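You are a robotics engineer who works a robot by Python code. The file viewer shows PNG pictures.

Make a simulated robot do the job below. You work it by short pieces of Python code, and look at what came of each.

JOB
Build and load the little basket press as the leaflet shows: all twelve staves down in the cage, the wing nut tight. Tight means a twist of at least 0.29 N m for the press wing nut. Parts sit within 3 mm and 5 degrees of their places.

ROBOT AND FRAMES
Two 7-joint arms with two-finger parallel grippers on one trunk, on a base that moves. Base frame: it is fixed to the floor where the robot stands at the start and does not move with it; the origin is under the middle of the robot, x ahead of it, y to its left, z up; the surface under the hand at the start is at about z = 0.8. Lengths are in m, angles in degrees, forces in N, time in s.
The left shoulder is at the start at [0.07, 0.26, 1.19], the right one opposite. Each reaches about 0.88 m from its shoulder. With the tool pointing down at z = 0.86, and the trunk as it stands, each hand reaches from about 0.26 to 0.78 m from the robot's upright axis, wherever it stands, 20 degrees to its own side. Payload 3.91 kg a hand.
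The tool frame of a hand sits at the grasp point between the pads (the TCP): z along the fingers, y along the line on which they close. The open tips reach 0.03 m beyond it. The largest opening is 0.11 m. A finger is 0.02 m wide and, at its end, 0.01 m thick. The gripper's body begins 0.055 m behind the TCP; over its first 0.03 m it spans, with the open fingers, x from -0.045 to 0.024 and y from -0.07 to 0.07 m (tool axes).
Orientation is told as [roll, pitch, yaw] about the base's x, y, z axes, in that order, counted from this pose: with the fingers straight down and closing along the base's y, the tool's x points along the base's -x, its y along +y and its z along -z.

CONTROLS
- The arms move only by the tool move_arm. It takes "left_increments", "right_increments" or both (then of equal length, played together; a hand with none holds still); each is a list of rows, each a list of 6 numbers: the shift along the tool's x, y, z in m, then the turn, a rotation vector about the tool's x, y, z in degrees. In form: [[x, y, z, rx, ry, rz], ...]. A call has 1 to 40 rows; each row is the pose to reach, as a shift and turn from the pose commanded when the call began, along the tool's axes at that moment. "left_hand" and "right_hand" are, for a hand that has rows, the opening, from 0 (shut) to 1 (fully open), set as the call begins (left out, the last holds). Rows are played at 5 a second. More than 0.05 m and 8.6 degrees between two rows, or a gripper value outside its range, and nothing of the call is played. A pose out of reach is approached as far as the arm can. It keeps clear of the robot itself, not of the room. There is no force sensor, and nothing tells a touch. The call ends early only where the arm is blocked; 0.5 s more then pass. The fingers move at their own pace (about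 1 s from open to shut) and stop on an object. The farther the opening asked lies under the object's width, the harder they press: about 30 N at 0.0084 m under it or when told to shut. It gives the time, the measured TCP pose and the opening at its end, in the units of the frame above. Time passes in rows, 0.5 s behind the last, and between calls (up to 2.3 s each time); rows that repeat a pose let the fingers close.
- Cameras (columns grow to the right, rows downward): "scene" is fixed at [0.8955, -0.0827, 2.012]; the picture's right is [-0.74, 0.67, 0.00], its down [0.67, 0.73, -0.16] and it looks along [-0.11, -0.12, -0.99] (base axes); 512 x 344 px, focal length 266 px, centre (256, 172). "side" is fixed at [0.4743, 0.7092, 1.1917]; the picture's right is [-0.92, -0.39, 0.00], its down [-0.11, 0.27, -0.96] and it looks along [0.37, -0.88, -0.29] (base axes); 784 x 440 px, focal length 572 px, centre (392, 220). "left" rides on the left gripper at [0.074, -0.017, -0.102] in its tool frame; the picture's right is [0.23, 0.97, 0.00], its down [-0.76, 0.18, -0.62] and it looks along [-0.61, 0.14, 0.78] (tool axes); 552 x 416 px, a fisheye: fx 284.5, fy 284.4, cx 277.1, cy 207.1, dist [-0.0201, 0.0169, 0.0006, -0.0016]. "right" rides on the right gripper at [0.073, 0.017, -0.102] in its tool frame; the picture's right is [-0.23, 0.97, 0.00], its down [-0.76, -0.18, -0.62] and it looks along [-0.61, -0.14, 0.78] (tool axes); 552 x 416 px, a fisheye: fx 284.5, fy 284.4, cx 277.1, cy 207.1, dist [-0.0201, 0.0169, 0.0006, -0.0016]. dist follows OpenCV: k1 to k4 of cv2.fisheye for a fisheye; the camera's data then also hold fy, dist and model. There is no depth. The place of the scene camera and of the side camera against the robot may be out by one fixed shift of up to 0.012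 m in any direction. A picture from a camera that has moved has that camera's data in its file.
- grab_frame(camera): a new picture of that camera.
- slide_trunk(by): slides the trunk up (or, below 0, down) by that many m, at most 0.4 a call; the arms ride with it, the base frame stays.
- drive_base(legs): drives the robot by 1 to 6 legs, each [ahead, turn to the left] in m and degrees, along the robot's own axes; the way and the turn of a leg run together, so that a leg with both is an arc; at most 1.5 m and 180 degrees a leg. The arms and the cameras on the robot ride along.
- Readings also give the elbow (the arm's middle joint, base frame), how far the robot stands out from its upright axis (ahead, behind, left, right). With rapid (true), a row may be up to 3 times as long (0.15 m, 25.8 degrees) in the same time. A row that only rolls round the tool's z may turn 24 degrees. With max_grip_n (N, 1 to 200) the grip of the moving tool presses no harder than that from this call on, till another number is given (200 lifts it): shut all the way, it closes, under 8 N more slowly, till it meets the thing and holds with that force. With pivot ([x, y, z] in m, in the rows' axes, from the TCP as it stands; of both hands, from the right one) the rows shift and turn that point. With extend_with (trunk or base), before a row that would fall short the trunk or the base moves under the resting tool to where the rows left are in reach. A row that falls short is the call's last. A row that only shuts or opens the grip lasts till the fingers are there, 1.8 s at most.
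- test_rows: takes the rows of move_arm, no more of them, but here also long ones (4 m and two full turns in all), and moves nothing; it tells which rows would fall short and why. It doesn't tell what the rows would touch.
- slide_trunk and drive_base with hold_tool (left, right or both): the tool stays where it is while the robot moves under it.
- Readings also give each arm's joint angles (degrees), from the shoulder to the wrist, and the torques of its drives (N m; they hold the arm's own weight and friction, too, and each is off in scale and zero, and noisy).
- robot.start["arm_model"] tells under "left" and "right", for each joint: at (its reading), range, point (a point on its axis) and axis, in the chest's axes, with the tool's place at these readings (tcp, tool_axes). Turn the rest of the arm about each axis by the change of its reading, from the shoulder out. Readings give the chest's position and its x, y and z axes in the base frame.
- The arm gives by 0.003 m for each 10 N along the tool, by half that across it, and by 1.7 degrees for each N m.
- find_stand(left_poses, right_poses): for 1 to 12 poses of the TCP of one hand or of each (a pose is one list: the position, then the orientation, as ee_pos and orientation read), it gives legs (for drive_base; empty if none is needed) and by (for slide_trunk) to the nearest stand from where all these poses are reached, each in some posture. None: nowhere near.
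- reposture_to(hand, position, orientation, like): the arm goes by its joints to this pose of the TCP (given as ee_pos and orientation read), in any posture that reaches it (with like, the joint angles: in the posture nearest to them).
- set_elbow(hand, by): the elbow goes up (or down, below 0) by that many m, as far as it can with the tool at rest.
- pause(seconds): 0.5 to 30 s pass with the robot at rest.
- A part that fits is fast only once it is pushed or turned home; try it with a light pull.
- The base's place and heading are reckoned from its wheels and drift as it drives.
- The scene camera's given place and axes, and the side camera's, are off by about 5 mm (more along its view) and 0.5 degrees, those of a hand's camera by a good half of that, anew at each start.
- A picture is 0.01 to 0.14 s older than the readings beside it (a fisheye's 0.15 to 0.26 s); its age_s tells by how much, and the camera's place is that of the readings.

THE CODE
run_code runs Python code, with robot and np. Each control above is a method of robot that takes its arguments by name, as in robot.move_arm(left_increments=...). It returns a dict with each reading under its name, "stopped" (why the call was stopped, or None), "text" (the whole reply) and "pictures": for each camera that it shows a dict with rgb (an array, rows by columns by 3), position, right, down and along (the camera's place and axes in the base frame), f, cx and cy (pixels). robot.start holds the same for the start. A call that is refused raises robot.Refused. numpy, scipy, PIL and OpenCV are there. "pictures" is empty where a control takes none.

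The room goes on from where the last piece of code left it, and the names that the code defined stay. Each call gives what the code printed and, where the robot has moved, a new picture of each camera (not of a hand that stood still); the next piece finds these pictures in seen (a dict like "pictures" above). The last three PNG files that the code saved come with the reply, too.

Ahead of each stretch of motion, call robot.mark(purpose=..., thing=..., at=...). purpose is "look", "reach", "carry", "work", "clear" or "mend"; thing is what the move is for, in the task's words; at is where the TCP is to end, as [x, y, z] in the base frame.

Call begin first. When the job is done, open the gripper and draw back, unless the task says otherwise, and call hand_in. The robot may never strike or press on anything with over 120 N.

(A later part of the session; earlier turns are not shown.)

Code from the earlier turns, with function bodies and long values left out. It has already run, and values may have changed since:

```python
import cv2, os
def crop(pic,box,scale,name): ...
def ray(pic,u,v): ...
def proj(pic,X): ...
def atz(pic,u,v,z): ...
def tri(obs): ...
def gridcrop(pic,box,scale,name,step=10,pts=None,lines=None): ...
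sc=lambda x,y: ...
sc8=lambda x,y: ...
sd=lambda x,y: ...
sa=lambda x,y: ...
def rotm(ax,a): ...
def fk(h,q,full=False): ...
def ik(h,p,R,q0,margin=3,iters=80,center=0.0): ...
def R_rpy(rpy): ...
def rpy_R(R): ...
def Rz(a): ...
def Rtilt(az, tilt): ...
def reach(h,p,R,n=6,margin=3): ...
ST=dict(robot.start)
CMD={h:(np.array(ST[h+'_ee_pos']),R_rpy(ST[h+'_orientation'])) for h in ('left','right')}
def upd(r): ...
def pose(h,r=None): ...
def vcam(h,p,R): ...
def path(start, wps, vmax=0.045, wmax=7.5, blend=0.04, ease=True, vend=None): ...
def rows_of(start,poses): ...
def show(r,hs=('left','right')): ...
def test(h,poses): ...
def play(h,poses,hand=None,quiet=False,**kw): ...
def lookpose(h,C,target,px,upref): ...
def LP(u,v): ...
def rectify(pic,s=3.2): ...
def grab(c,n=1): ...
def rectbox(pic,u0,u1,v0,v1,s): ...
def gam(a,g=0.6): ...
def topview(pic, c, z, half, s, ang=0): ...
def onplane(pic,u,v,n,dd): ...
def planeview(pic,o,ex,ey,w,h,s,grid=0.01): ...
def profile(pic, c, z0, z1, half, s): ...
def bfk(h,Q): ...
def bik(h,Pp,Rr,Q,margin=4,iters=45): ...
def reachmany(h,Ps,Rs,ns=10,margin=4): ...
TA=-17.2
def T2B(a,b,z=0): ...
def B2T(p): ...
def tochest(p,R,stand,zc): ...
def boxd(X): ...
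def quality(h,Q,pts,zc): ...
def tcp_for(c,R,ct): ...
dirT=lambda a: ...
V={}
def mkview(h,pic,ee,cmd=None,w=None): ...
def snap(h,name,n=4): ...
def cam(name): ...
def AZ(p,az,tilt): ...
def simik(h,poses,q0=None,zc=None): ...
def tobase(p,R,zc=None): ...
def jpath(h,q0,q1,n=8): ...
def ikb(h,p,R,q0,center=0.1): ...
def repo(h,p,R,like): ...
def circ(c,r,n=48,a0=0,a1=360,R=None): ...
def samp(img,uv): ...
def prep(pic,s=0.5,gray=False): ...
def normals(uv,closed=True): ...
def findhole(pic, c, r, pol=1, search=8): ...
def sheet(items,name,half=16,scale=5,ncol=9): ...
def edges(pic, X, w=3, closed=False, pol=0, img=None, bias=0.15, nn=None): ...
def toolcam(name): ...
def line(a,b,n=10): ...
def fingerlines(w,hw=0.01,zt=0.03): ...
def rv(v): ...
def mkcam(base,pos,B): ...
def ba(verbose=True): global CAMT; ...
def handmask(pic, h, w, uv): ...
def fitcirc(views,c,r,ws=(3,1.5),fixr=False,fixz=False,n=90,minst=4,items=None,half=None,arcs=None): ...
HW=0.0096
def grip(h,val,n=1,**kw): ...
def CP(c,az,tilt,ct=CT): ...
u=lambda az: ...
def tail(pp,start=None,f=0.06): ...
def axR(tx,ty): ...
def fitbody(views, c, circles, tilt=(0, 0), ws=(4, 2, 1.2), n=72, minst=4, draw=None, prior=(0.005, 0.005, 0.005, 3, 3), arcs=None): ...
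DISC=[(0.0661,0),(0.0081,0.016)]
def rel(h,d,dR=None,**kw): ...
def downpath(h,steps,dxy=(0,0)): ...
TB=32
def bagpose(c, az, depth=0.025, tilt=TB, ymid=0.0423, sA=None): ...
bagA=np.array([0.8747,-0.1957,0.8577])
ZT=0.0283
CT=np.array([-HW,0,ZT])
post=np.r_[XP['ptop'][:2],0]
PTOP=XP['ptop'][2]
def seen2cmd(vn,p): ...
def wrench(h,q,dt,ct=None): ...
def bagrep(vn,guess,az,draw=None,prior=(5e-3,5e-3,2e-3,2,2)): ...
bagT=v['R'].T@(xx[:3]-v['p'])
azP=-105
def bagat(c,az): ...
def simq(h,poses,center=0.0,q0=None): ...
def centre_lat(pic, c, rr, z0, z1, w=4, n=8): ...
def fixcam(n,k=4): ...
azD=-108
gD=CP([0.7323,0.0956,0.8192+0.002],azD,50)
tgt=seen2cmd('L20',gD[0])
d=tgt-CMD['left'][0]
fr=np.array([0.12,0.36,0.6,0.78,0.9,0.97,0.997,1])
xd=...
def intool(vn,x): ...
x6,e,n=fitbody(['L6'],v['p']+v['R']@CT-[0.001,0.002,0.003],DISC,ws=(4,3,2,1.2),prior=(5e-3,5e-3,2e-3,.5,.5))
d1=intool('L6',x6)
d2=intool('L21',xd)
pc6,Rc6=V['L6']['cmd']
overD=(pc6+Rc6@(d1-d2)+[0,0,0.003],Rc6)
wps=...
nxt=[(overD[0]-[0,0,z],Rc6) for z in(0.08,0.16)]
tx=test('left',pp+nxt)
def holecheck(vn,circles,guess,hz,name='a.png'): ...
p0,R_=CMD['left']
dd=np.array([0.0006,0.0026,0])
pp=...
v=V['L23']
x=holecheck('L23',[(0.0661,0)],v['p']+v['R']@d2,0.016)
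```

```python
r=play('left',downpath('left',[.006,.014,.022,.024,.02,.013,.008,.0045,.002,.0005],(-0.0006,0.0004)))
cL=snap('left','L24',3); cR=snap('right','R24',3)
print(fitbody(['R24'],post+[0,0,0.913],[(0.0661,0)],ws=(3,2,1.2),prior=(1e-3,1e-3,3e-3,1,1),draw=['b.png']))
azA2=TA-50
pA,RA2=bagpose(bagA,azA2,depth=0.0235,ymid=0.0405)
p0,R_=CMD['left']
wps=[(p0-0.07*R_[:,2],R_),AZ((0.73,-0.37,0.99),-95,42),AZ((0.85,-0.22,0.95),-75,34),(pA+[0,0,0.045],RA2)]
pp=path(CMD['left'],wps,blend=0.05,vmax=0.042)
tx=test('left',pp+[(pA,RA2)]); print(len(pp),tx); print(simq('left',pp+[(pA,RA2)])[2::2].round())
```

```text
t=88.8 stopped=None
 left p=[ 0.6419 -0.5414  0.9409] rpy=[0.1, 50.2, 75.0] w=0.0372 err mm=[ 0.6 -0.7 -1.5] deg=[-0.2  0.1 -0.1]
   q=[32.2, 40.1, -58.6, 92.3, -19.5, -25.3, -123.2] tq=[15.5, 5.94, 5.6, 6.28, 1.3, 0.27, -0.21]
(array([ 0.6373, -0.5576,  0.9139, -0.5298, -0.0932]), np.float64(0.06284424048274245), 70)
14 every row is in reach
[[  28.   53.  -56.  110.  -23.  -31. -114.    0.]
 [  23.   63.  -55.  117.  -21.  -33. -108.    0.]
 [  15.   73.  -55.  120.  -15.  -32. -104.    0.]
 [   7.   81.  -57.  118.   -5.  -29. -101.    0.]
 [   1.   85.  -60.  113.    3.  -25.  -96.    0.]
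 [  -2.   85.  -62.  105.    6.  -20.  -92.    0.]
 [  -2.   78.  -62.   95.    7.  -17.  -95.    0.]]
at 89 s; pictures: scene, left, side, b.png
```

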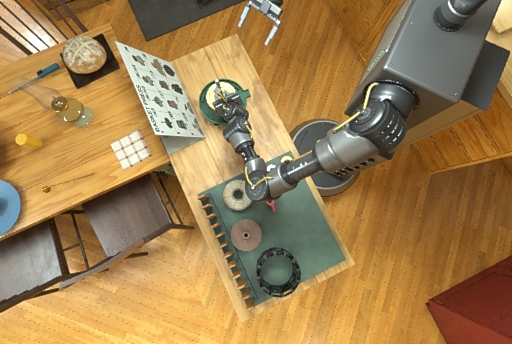

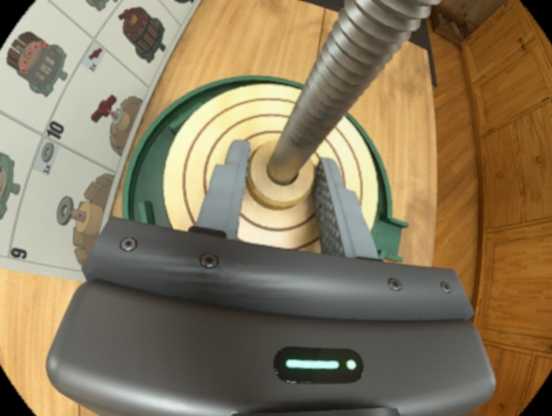

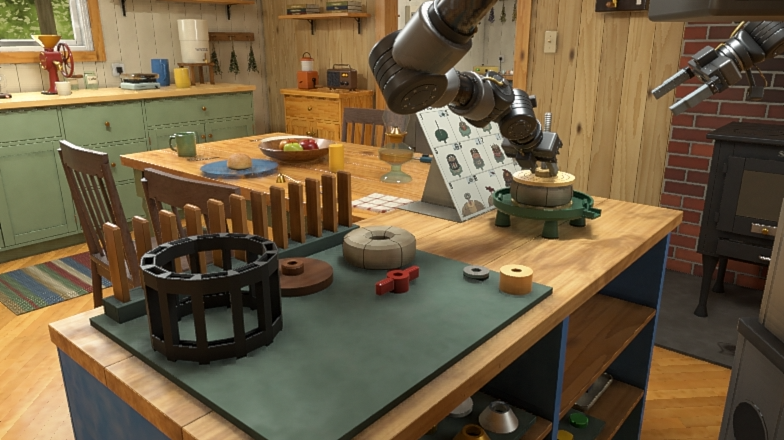

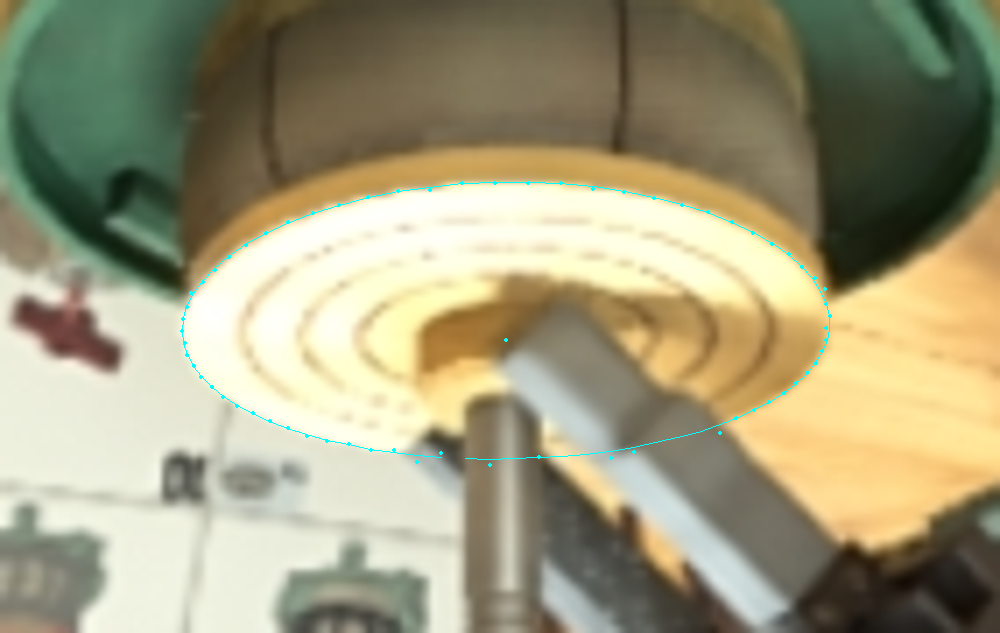

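```python
robot.mark(purpose='clear',thing='second press disc',at=list(pp[2][0]))
r=grip('left',0.6,quiet=True)
robot.mark(purpose='reach',thing='second pulp bag',at=list(pA))
r=play('left',tail(pp))
cL=snap('left','L25',3); cR=snap('right','R25',3)
print('disc2',fitbody(['R25'],post+[0,0,0.913],[(0.0661,0)],ws=(3,2,1.2),prior=(1e-3,1e-3,3e-3,1,1)))
BAG=[(0.0276,0),(0.0205,-0.008),(0.0662,-0.0065,100,180)]
xx=bagrep('L25',bagA,azA2,['a.png'],prior=(5e-3,5e-3,3e-4,.1,.1))
```

```text
t=92.9 stopped=None
 left p=[ 0.9085 -0.171   0.9094] rpy=[-0.1, 31.9, 112.7] w=0.0662 err mm=[ 0.5 -0.5  1.1] deg=[ 0.1 -0.  -0. ]
   q=[-2.6, 84.5, -61.3, 102.8, 6.4, -19.1, -91.7] tq=[4.87, 18.43, 3.82, 1.9, 1.02, -0.14, -0.22]
disc2 (array([ 0.6369, -0.558 ,  0.9121, -0.168 , -0.2489]), np.float64(0.07693476639837661), 76)
bag [ 0.8752 -0.195   0.8577  1.2553 -0.0135] 0.1186934548094672 110
inner [array([-2.8,  6.8, 22.2]), array([13.5,  6.8, 32.4])]
outer [array([-2.8, 73. , 22.3]), array([13.5, 73. , 32.4])]
at 93 s; pictures: scene, left, side, a.png
```

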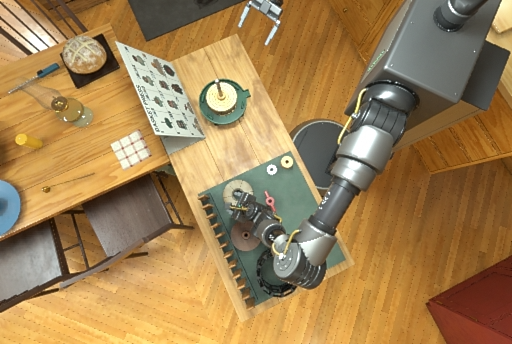

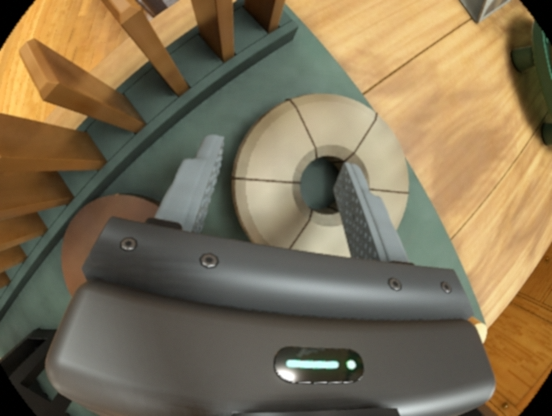

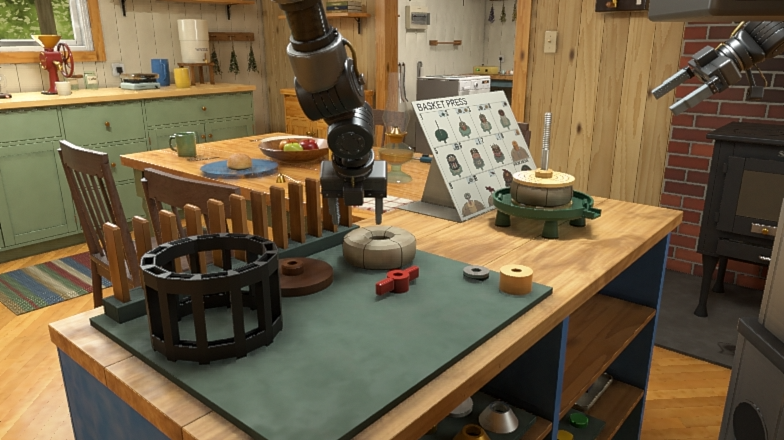

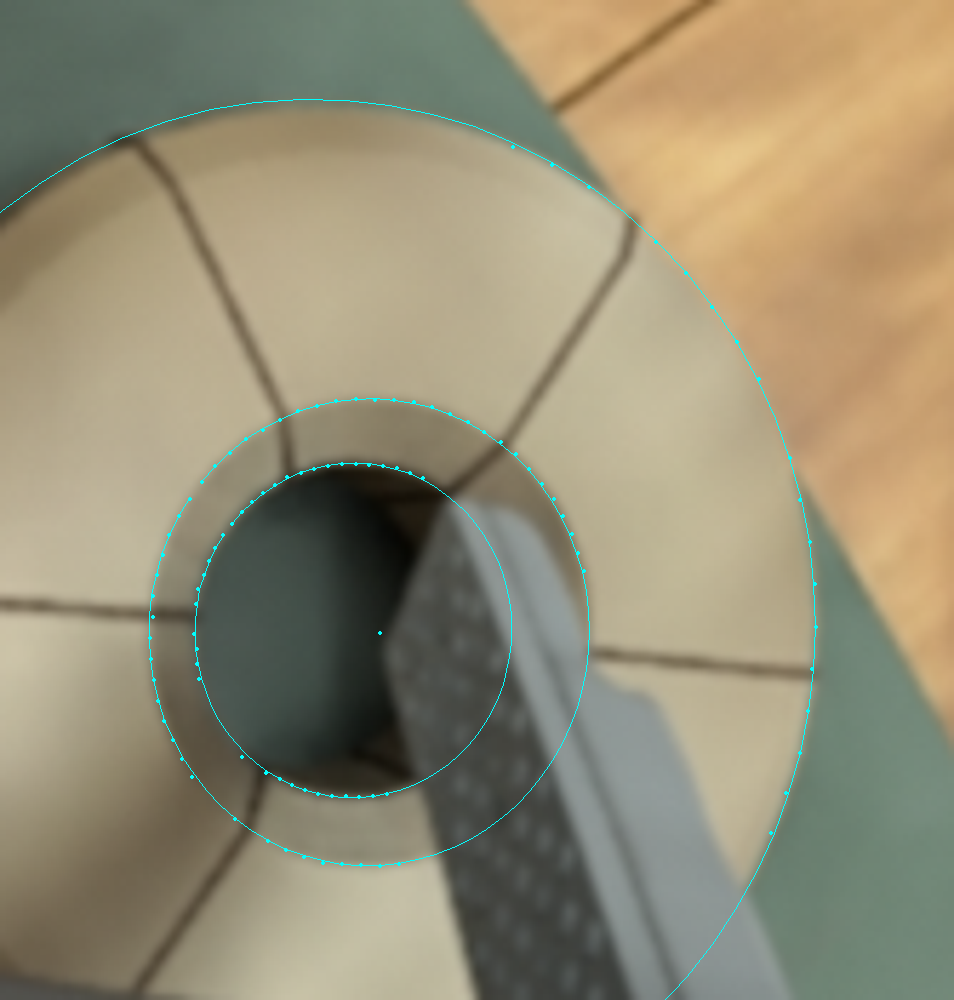

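```python
dd=-0.0008*u(azA2)+0.0005*u(azA2+90)
r=play('left',downpath('left',[.004,.008,.009,.008,.007,.005,.003,.0013,.0004],dd[:2]))
e=pose('left')[0]-CMD['left'][0]
if np.abs(e).max()<0.0025:
    r=grip('left',0.0,max_grip_n=22)
cL=snap('left','L26',3)
xx=bagrep('L26',xx[:3],azA2,['a.png'])
```

```text
t=94.9 stopped=None
 left p=[ 0.9083 -0.169   0.8628] rpy=[-0.1, 31.9, 112.7] w=0.0662 err mm=[0.1 0.6 0.2] deg=[ 0.1 -0.  -0. ]
   q=[-2.5, 77.5, -61.6, 94.8, 7.1, -16.8, -94.9] tq=[3.63, 18.56, 3.67, 1.88, 1.14, -0.23, -0.16]
t=96.4 stopped=None
 left p=[ 0.9084 -0.1708  0.8634] rpy=[-0.1, 31.9, 112.6] w=0.0491 err mm=[ 0.2 -1.2  0.8] deg=[ 0.1 -0.  -0.1]
   q=[-2.5, 77.6, -61.6, 94.8, 7.0, -16.7, -94.9] tq=[3.72, 19.44, 2.96, 2.51, 1.27, -0.01, -0.12]
bag [ 0.8752 -0.1951  0.8585  0.6574 -0.1145] 0.13023245832033836 115
inner [array([ -3.8,  15.6, -24.2]), array([ 12.5,  15.5, -14.1])]
outer [array([ -3.6,  64.7, -24.3]), array([ 12.7,  64.6, -14.1])]
at 96 s; pictures: scene, left, side, a.png
```

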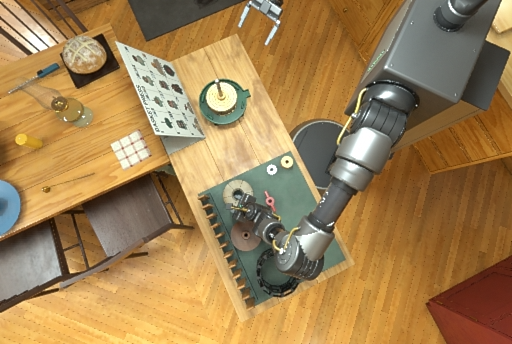

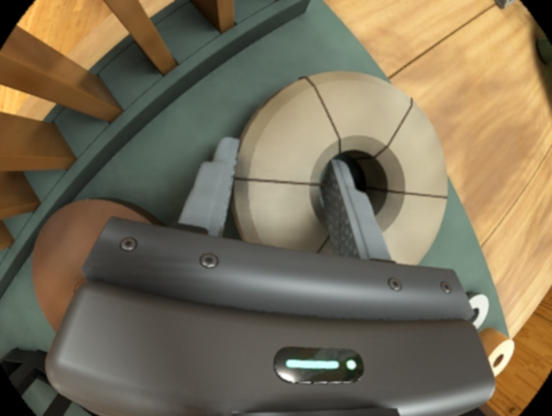

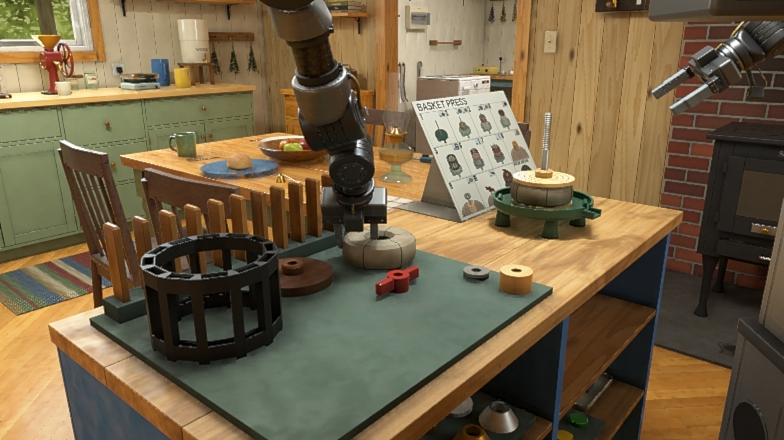

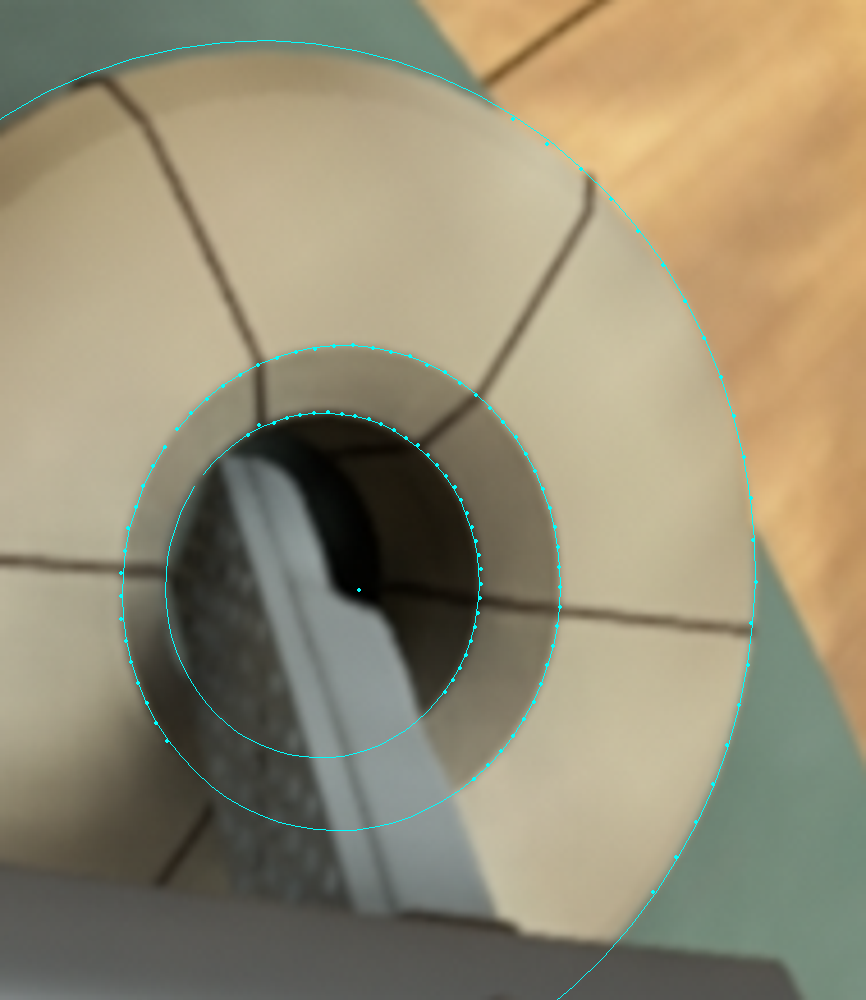

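```python
pc17,Rc17=V['L17']['cmd']; end=(pc17+[0,0,0.108],Rc17)
w=[bagat([0.868,-0.2,0.92],azA2),bagat([0.73,-0.32,1.02],-88),bagat([0.67,-0.44,1.125],-102),end]
pp=path(CMD['left'],w,blend=0.05,vmax=0.036)
nxt=[(end[0]-[0,0,z],Rc17) for z in(0.08,0.15)]
tx=test('left',pp+nxt); print(len(pp),tx); print(simq('left',pp+nxt)[2::3].round())
if 'every' in tx:
    robot.mark(purpose='carry',thing='second pulp bag',at=list(end[0]-[0,0,0.148]))
    r=play('left',tail(pp),hand=0.0,max_grip_n=25)
    cL=snap('left','L27',3); cR=snap('right','R27',3); sdp=fixcam('side')
    v=V['L27']; xx=bagrep('L27',v['p']+v['R']@bagT,azP); print(xx[:3]-post)
    o1,r1,ex=centre_lat(cR,post,0.007,1.0,1.04,3); o2,r2,_=centre_lat(cR,post,0.0665,1.087,1.103,6); print(o1,r1,o2,r2,o2-o1)
    gridcrop(sdp,(500,60,600,135),10,'a.png',10)
```

```text
18 every row is in reach
[[ -1.  87. -60. 110.   3. -23. -92.   0.]
 [  8.  85. -53. 121. -16. -30. -92.   0.]
 [ 24.  75. -46. 127. -47. -33. -82.   0.]
 [ 45.  62. -45. 125. -73. -27. -71.   0.]
 [ 58.  47. -48. 110. -81. -25. -76.   0.]
 [ 61.  39. -50.  96. -79. -26. -85.   0.]]
t=101.2 stopped=None
 left p=[ 0.6874 -0.5586  1.124 ] rpy=[0.1, 32.0, 75.1] w=0.0487 err mm=[-0.3 -1.2  0.1] deg=[0.  0.1 0. ]
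   q=[68.2, 42.4, -63.3, 97.7, -70.9, -22.1, -81.5] tq=[23.24, 2.85, 9.22, 3.71, 1.84, -0.15, -0.02]
bag [ 0.6459 -0.5581  1.1194  0.1319 -0.3314] 0.11968426019142414 112
inner [array([ -3.8,  15.6, -24.4]), array([ 12.5,  15.7, -14.2])]
outer [array([ -3.9,  64.3, -24.5]), array([ 12.4,  64.4, -14.3])]
[ 0.0087 -0.0008  1.1194]
0.00025476500769604227 0.006914674123110269 -0.0018975236799345513 0.06770858634668865 -0.0021522886876305936
at 101 s; pictures: scene, left, side, a.png
```

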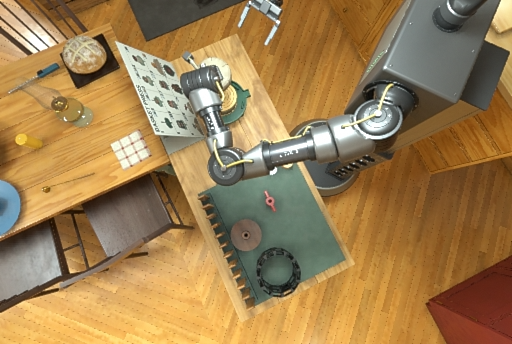

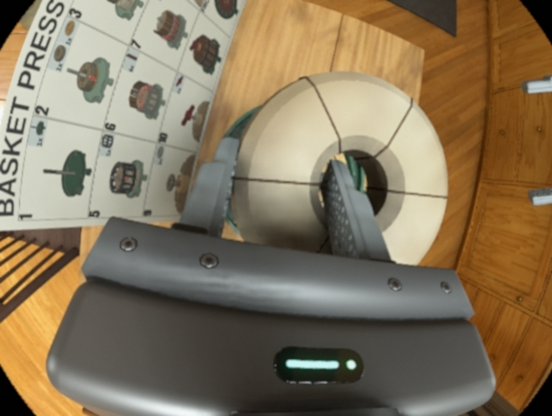

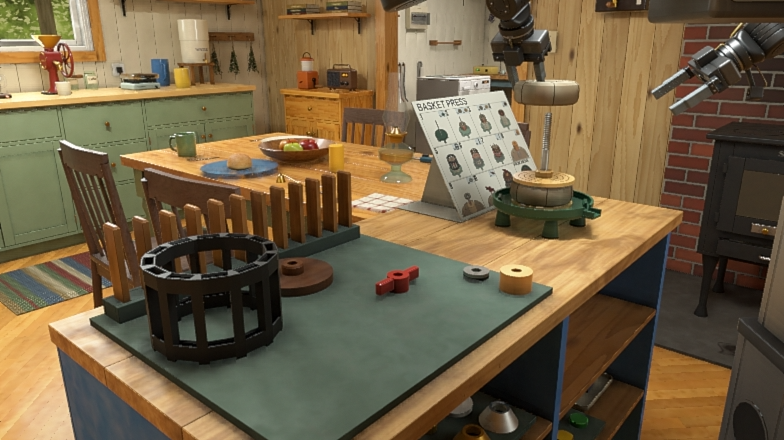

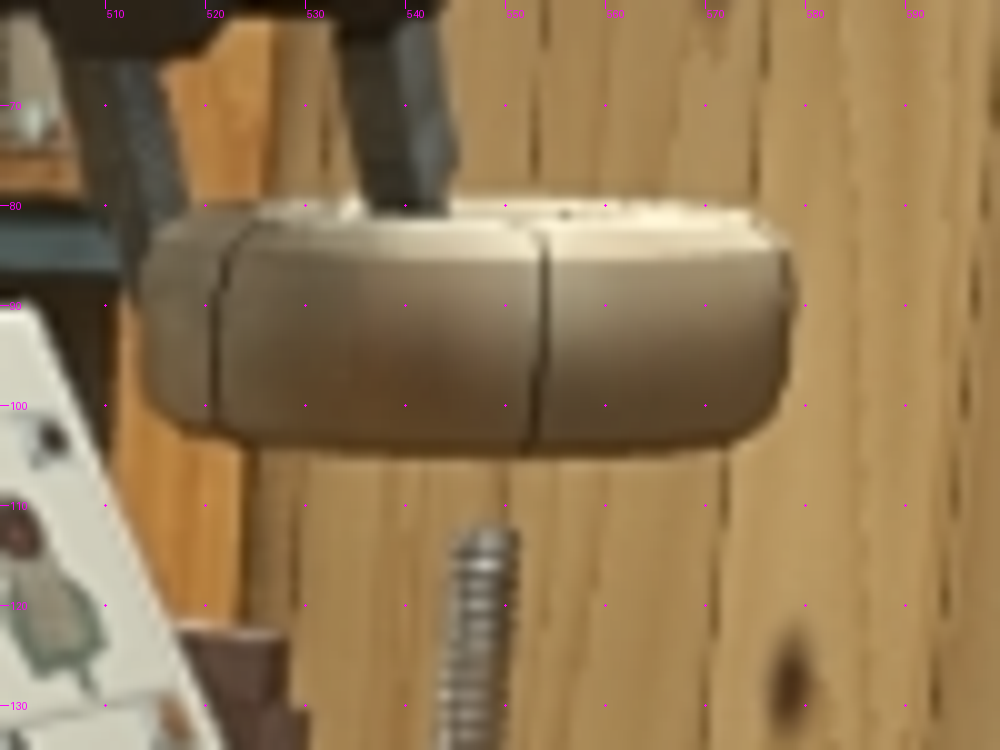

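```python
tgt=V['L18']['cmd'][0]+[0,0,0.054]; p0,R_=CMD['left']; d=tgt-p0; print(d)
zs=np.cumsum([.005,.010,.012,.012,.012,.012,.014,.016,.016,.014,.01,.007,.004,.002,.0005]); fr=zs/zs[-1]
pp=[(p0+np.r_[d[:2]*np.clip((f-0.65)/0.3,0,1),d[2]*f],R_) for f in fr]
r=play('left',pp)
cL=snap('left','L28',3); cR=snap('right','R28',3)
v=V['L28']; xx=bagrep('L28',v['p']+v['R']@bagT,azP); print(xx[:3]-post)
```

```text
[-0.0016  0.0004 -0.147 ]
t=104.6 stopped=None
 left p=[ 0.6855 -0.557   0.9767] rpy=[0.1, 32.0, 75.1] w=0.0487 err mm=[-0.6 -0.  -0.2] deg=[0.  0.1 0. ]
   q=[53.7, 39.7, -67.9, 86.0, -49.3, -25.2, -100.7] tq=[22.24, 3.75, 9.27, 5.37, 1.74, 0.23, -0.07]
bag [ 0.6444 -0.5561  0.9718  0.1734 -0.6561] 0.13805987802927844 98
inner [array([ -3.8,  15.6, -24.4]), array([ 12.5,  15.6, -14.3])]
outer [array([ -3.8,  64.3, -24.5]), array([ 12.5,  64.3, -14.4])]
[0.0072 0.0012 0.9718]
at 105 s; pictures: scene, left, side
```

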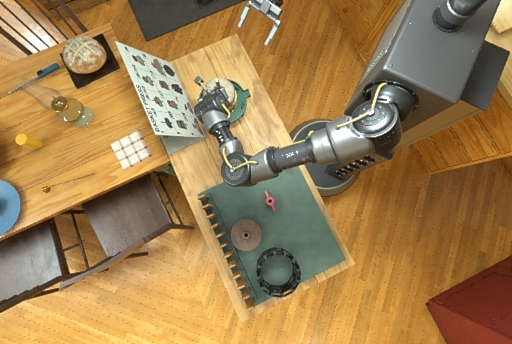

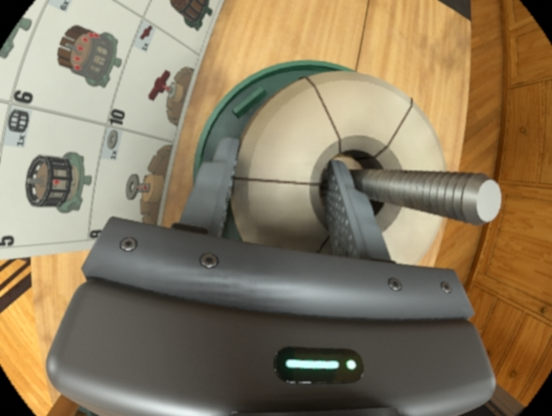

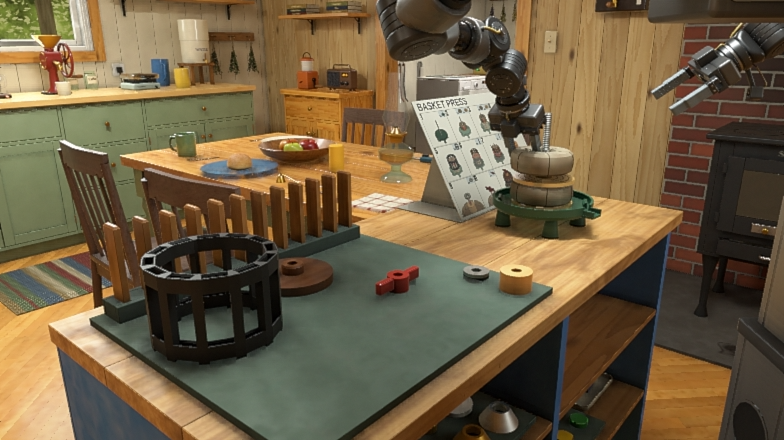

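```python
robot.mark(purpose='clear',thing='second pulp bag',at=list(CMD['left'][0]-0.05*CMD['left'][1][:,2]))
r=grip('left',0.485,n=2)
cL=snap('left','L29',3); cR=snap('right','R29',4); sdp=fixcam('side',6)
xx=bagrep('L29',post+[0.002,0,0.9585],azP,['a.png'],prior=(3e-3,3e-3,1e-3,.5,.5))
print(findhole(cL,post+[0,0,PTOP],0.0058,-1,4)[0]-proj(cL,post+[0,0,PTOP]),xx[:3]-post)
def stackoff(pics):
    A=[];b=[]
    for pic in pics:
        o1,r1,ex=centre_lat(pic,post,0.007,0.985,1.04,2); row=[]
        for z in(0.882,0.936):
            o2,r2,_=centre_lat(pic,post,0.067,z-0.007,z+0.007,2.5); row.append((round((o2-o1)*1000,1),round(r2*1000,1)))
        print(ex,'post',round(o1*1000,1),round(r1*1000,1),row)
stackoff([cR,sdp])
gridcrop(sdp,(485,120,605,225),10,'b.png',10,lines=[proj(sdp,circ(post+[0,0,z],rr)) for z,rr in((0.936,0.067),(0.882,0.067))])
gridcrop(cR,(190,0,400,150),6,'c.png',20,lines=[proj(cR,circ(post+[0,0,z],rr)) for z,rr in((0.9585,0.0276),(0.936,0.067),(0.882,0.067))])
```

```text
t=105.6 stopped=None
 left p=[ 0.6882 -0.5562  0.979 ] rpy=[0.1, 32.1, 75.2] w=0.0535 err mm=[2.1 0.8 2.1] deg=[-0.1  0.1  0.1]
   q=[53.8, 39.8, -67.8, 86.1, -49.3, -25.2, -100.6] tq=[18.55, 2.01, 6.49, 4.56, 0.96, 0.31, -0.08]
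bag [ 0.6405 -0.5562  0.959  -0.0678 -0.5242] 0.12967478390837672 92
inner [array([-5. , 18.8, -9.2]), array([11.2, 18.9,  1. ])]
outer [array([-5.1, 72.3, -9.3]), array([11.1, 72.4,  0.9])]
[-0.126   0.7779] [0.0033 0.0012 0.959 ]
[-0.1456  0.9893  0.    ] post 0.5 7.6 [(np.float64(-0.9), np.float64(67.3)), (np.float64(0.8), np.float64(67.3))]
[0.9913 0.1319 0.    ] post 1.1 4.9 [(np.float64(1.3), np.float64(68.1)), (np.float64(1.0), np.float64(67.4))]
at 106 s; pictures: scene, left, side, a.png, b.png, c.png
```

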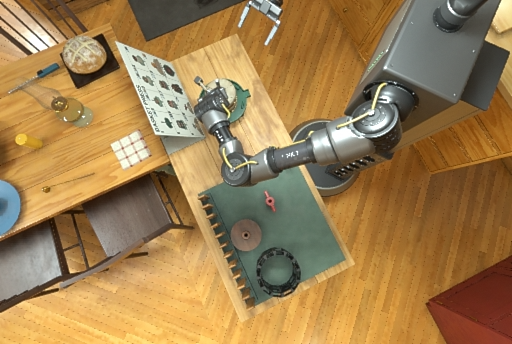

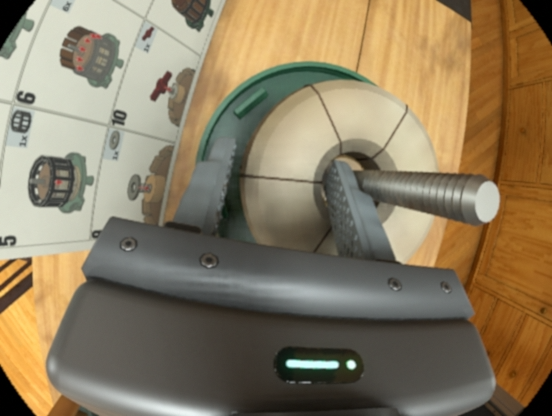

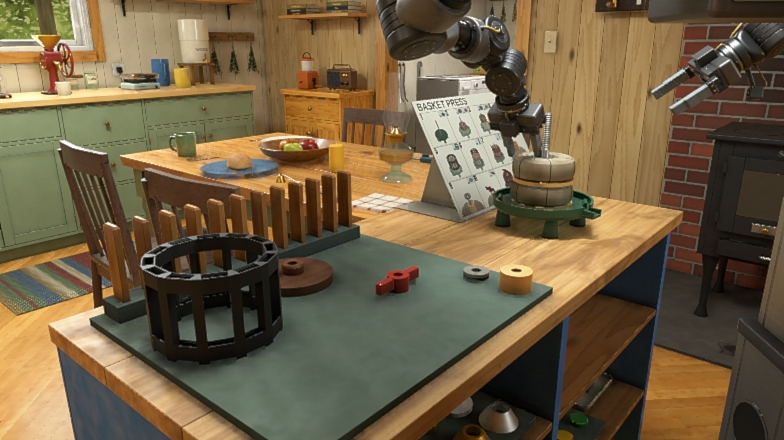

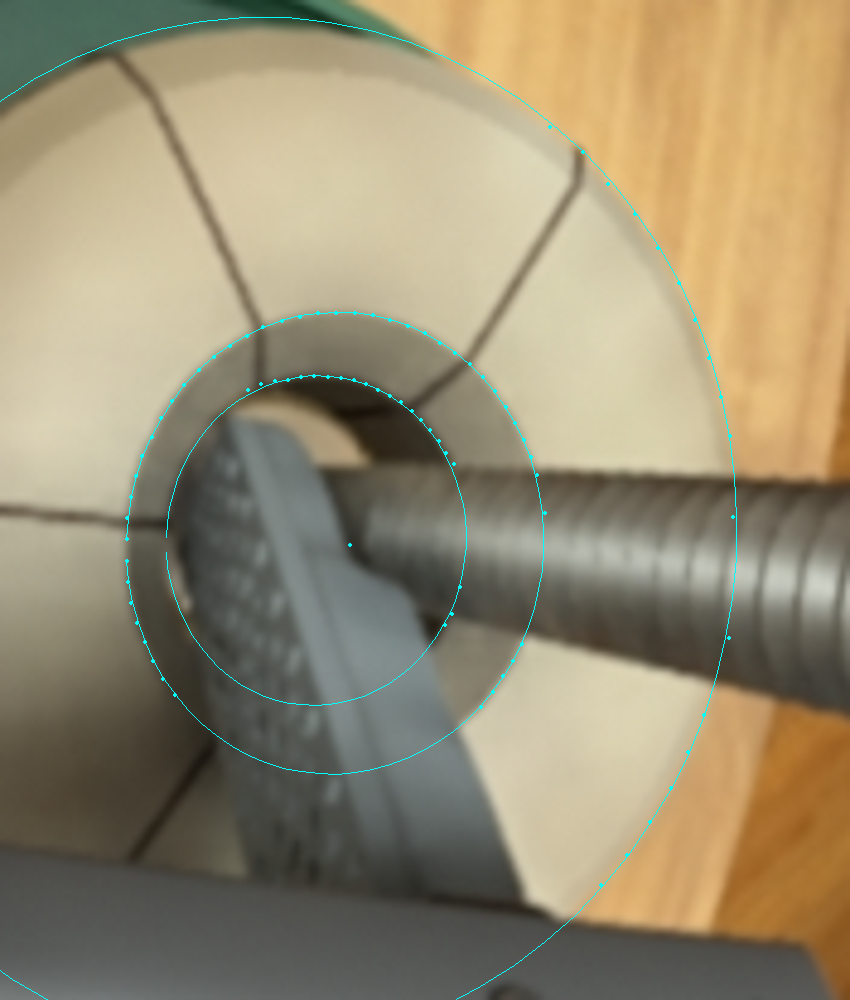

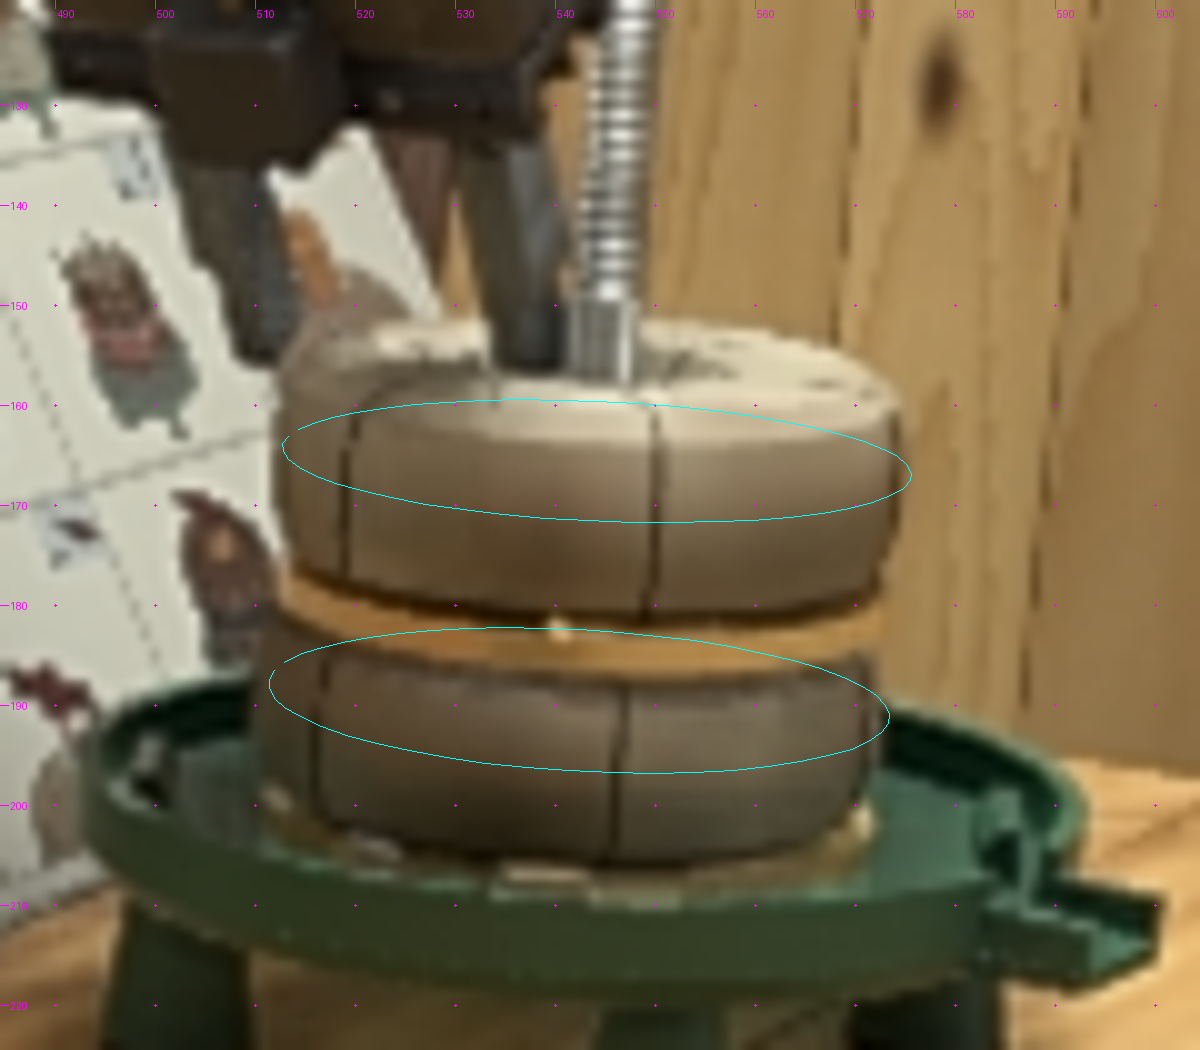

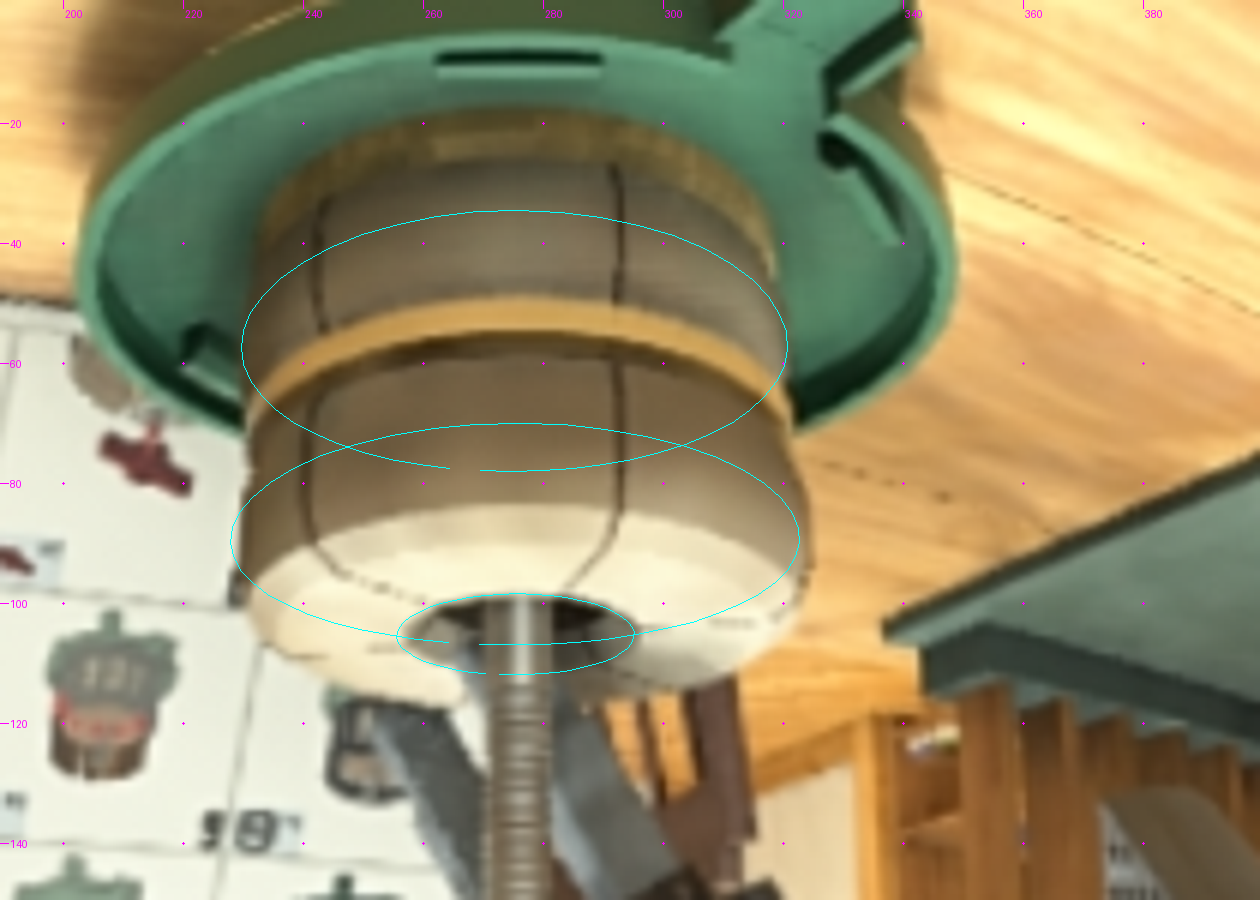

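```python
p0,R_=CMD['left']; zt_=R_[:,2]
out=[(p0-d*zt_+0.001*min(1,d/0.01)*u(azP+90),R_) for d in(0.002,0.007,0.016,0.03)]
KB=np.array([HW,0.0095,ZT]); azN=-120; nd=u(5)
def NP(rr,z): return CP(post+rr*nd+[0,0,z],azN,TB,KB)
w=[(p0-0.045*zt_+0.01*u(azP+90),R_),NP(0.09,0.985),NP(0.085,0.92),NP(0.076,0.885)]
pp2=path(out[-1],w,blend=0.02,vmax=0.028)
tx=test('left',out+pp2+[NP(0.066,0.885)]); print(len(pp2),tx)
# clearance of the gripper's body from post and stack along the way
BODY=np.array([[x,y,z] for x in(-0.024,0,0.024) for y in np.linspace(-0.066,0.066,12) for z in(-0.055,-0.07,-0.085,-0.115)]+[[-0.045,y,z] for y in(-0.023,0,0.023) for z in(-0.055,-0.1)]+[[0.075+a,-0.021+b,-0.107+c] for a in(-.02,.02) for b in(-.017,.017) for c in(-.025,.01)])
def clr(pose_,top=0.9585):
    X=pose_[0]+BODY@pose_[1].T; rr=np.linalg.norm(X[:,:2]-post[:2],axis=1)
    return round(np.hypot(np.maximum(rr-0.007,0),np.maximum(X[:,2]-PTOP,0)).min(),3),round(np.hypot(np.maximum(rr-0.067,0),np.maximum(X[:,2]-top,0)).min(),3)
print([clr(a) for a in pp2+[NP(0.066,0.885)]])
if 'every' in tx:
    r=play('left',out,quiet=True)
    robot.mark(purpose='work',thing='pulp bags',at=list(NP(0.066,0.885)[0]))
    r=play('left',tail(pp2),hand=0.0)
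    cL=snap('left','L30',3); cR=snap('right','R30',3); sdp=fixcam('side',6); stackoff([cR,sdp])
    xx=bagrep('L30',post+[0.003,0.001,0.9585],azN,['a.png'],prior=(3e-3,3e-3,1e-3,.5,.5)); print(xx[:3]-post)
    v=V['L30']; print('corner r',(v['p']+v['R']@KB-post)@nd)
```

```text
8 every row is in reach
[(np.float64(0.04), np.float64(0.084)), (np.float64(0.055), np.float64(0.092)), (np.float64(0.073), np.float64(0.094)), (np.float64(0.077), np.float64(0.075)), (np.float64(0.075), np.float64(0.052)), (np.float64(0.072), np.float64(0.03)), (np.float64(0.07), np.float64(0.015)), (np.float64(0.069), np.float64(0.01)), (np.float64(0.063), np.float64(0.006))]
t=109.4 stopped=None
 left p=[ 0.7333 -0.536   0.9052] rpy=[0.1, 32.0, 60.2] w=0.0000 err mm=[ 0.6 -0.5  1.3] deg=[0.  0.1 0.1]
   q=[50.9, 39.6, -71.6, 68.0, -42.9, -5.6, -126.9] tq=[19.34, 6.14, 5.71, 3.1, 0.97, 0.16, -0.16]
[-0.1451  0.9894  0.    ] post 0.9 7.1 [(np.float64(-1.9), np.float64(67.2)), (np.float64(0.3), np.float64(67.5))]
[0.9913 0.1319 0.    ] post 1.2 5.0 [(np.float64(1.0), np.float64(67.9)), (np.float64(0.9), np.float64(67.3))]
bag [ 0.6407 -0.556   0.9585 -0.0757  0.2009] 0.1412626192986465 130
inner [array([-57. ,  69.7, -83. ]), array([-40.7,  69.8, -72.8])]
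outer [array([-57. ,  69.7, -83. ]), array([-40.7,  69.8, -72.8])]
[0.0035 0.0014 0.9585]
corner r 0.0762938436415931
at 109 s; pictures: scene, left, side, a.png
```

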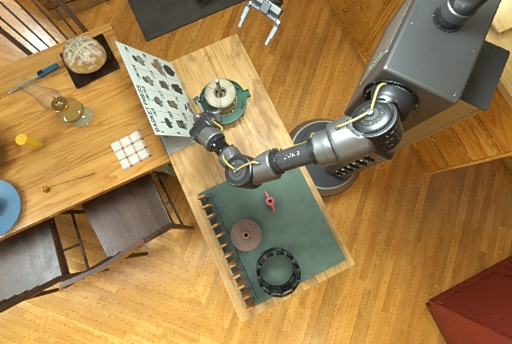

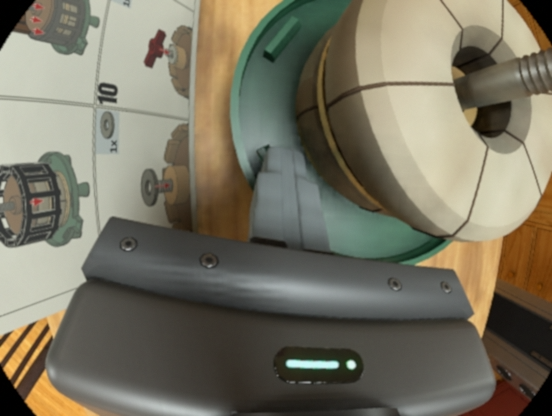

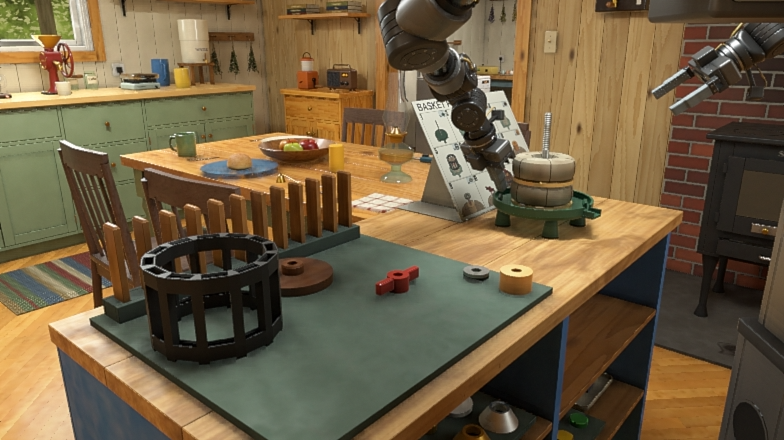

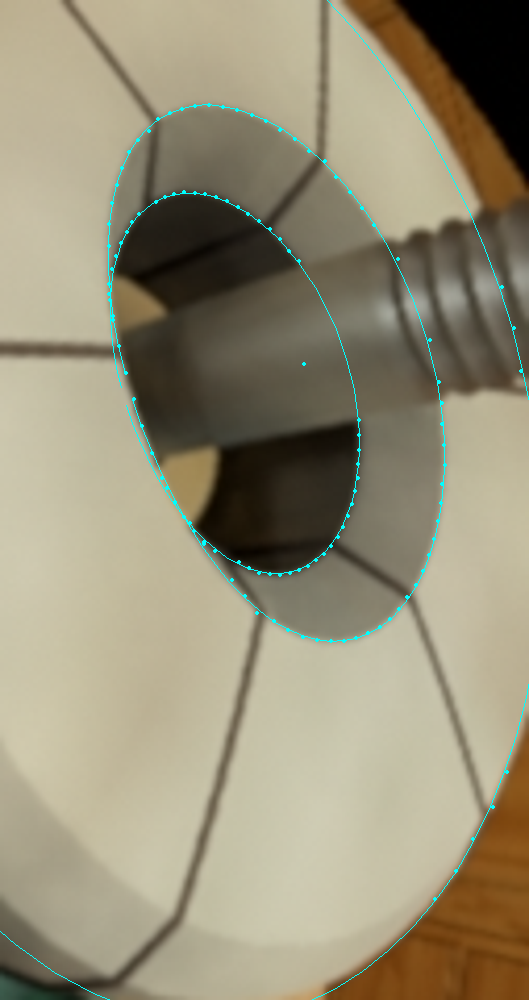

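```python
sd_before=sdp; R_before=cR
p0,R_=CMD['left']
r=play('left',[(p0-d*nd,R_) for d in(0.003,0.0058,0.0078,0.0092,0.0099,0.010)])
cL=snap('left','L31',3); cR=snap('right','R31',3); sdp=fixcam('side',6); stackoff([cR,sdp])
xx=bagrep('L31',post+[0.001,0.001,0.9585],azN,None,prior=(3e-3,3e-3,1e-3,.5,.5)); print(xx[:3]-post)
def shift(a,b,box):
    x0,y0,x1,y1=box; A=cv2.cvtColor(a['rgb'],cv2.COLOR_RGB2GRAY).astype(np.float32); B=cv2.cvtColor(b['rgb'],cv2.COLOR_RGB2GRAY).astype(np.float32)
    M=np.array([[1,0,x0],[0,1,y0]],np.float32)
    try: cc,M=cv2.findTransformECC(A[y0:y1,x0:x1].copy(),B,M,cv2.MOTION_TRANSLATION,(3,100,1e-6),None,3)
    except cv2.error: return None
    return np.round(M[:,2]-[x0,y0],2),round(cc,3)
print('side px: bag1',shift(sd_before,sdp,(535,189,560,203)),'bag2',shift(sd_before,sdp,(535,165,565,178)),'tray',shift(sd_before,sdp,(575,195,605,222)))
print('right px: tray',shift(R_before,cR,(300,2,350,45)))
```

```text
t=110.7 stopped=None
 left p=[ 0.7254 -0.5365  0.903 ] rpy=[0.0, 31.9, 60.3] w=0.0000 err mm=[ 2.7 -0.2 -0.9] deg=[ 0.1 -0.   0.3]
   q=[50.6, 39.3, -71.6, 69.1, -42.7, -6.9, -126.2] tq=[18.25, 2.85, 5.77, 4.36, 1.05, 0.43, -0.21]
[-0.147   0.9891  0.    ] post 0.4 7.0 [(np.float64(-1.7), np.float64(67.1)), (np.float64(0.5), np.float64(67.4))]
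[0.9913 0.1319 0.    ] post 1.2 5.0 [(np.float64(0.4), np.float64(67.4)), (np.float64(0.8), np.float64(67.3))]
bag [ 0.6408 -0.555   0.9575 -0.0864  0.201 ] 0.15043588920598844 134
inner [array([-52. ,  63.9, -83.6]), array([-35.7,  63.9, -73.4])]
outer [array([-52. ,  63.9, -83.6]), array([-35.7,  63.9, -73.4])]
[0.0036 0.0024 0.9575]
side px: bag1 (array([-0.01,  0.23]), 0.997) bag2 (array([-0. ,  0.4]), 0.997) tray (array([-0.01,  0.01]), 0.999)
right px: tray (array([-0.08, -0.1 ]), 0.998)
at 111 s; pictures: scene, left, side
```

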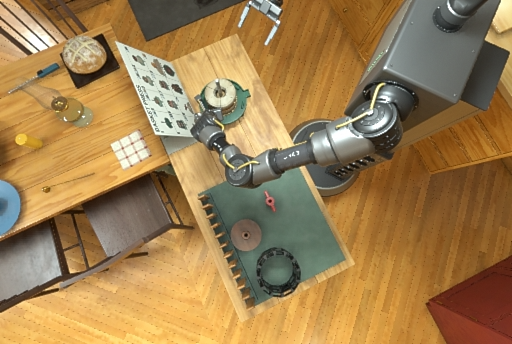

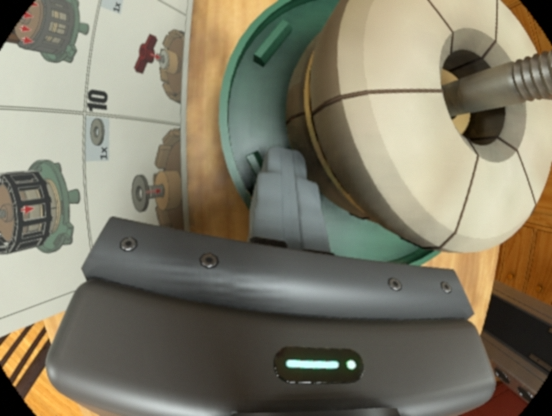

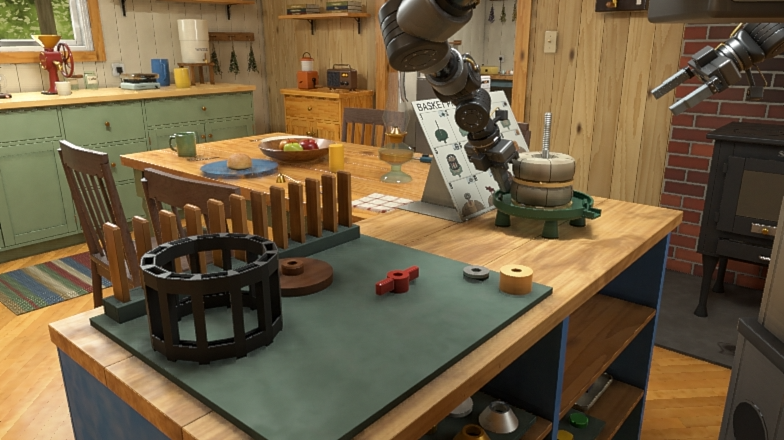

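```python
print(wrench('left',ST['left_joint angles'],np.array(ST['left_joint torques'])-[19.34,6.14,5.71,3.1,0.97,0.16,-0.16],KB)[:2])
def nudge(d,name):
    global cL,cR,sdp,r
    p0,R_=CMD['left']
    r=play('left',[(p0-d*f*nd,R_) for f in(0.45,0.85,0.99,1)])
    cL=snap('left',name,3); cR=snap('right','R'+name[1:],3); sdp=fixcam('side',6); stackoff([cR,sdp])
    xx=bagrep(name,post+[0.001,0.001,0.9585],azN,None,prior=(3e-3,3e-3,1e-3,.5,.5)); print(xx[:3]-post)
    print('side px: bag1',shift(sd_before,sdp,(535,189,560,203)),'bag2',shift(sd_before,sdp,(535,165,565,178)),'tray',shift(sd_before,sdp,(575,195,605,222)))
    print('right px: tray',shift(R_before,cR,(300,2,350,45)))
    print(wrench('left',ST['left_joint angles'],np.array(ST['left_joint torques'])-[19.34,6.14,5.71,3.1,0.97,0.16,-0.16],KB)[:2])
nudge(0.003,'L32')
```

```text
(array([4.0993, 2.3219, 2.0533]), array([-0.0821,  0.3534, -0.111 ]))
t=111.7 stopped=None
 left p=[ 0.723  -0.5374  0.903 ] rpy=[0.0, 31.7, 60.5] w=0.0000 err mm=[ 3.3 -0.8 -0.9] deg=[ 0.3 -0.1  0.5]
   q=[50.5, 39.3, -71.6, 69.8, -42.7, -7.6, -125.6] tq=[18.85, 2.43, 5.93, 6.09, 0.79, 0.95, -0.06]
[-0.148  0.989  0.   ] post -0.8 7.1 [(np.float64(-0.6), np.float64(67.0)), (np.float64(0.5), np.float64(67.5))]
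[0.9913 0.1319 0.    ] post 1.2 5.0 [(np.float64(-0.4), np.float64(67.6)), (np.float64(-1.0), np.float64(67.1))]
bag [ 0.6394 -0.5562  0.9574  0.1074  0.1318] 0.15014007842607793 139
inner [array([-51.9,  62.9, -83.5]), array([-35.6,  63. , -73.4])]
outer [array([-51.9,  62.9, -83.5]), array([-35.6,  63. , -73.4])]
[0.0022 0.0012 0.9574]
side px: bag1 (array([0.95, 0.4 ]), 0.995) bag2 (array([1.  , 0.47]), 0.994) tray (array([-0.03,  0.03]), 0.999)
right px: tray (array([-0.17, -0.26]), 0.993)
(array([ 6.9924, -1.4881, -2.8811]), array([-0.0048,  0.6629, -0.5051]))
at 112 s; pictures: scene, side
```

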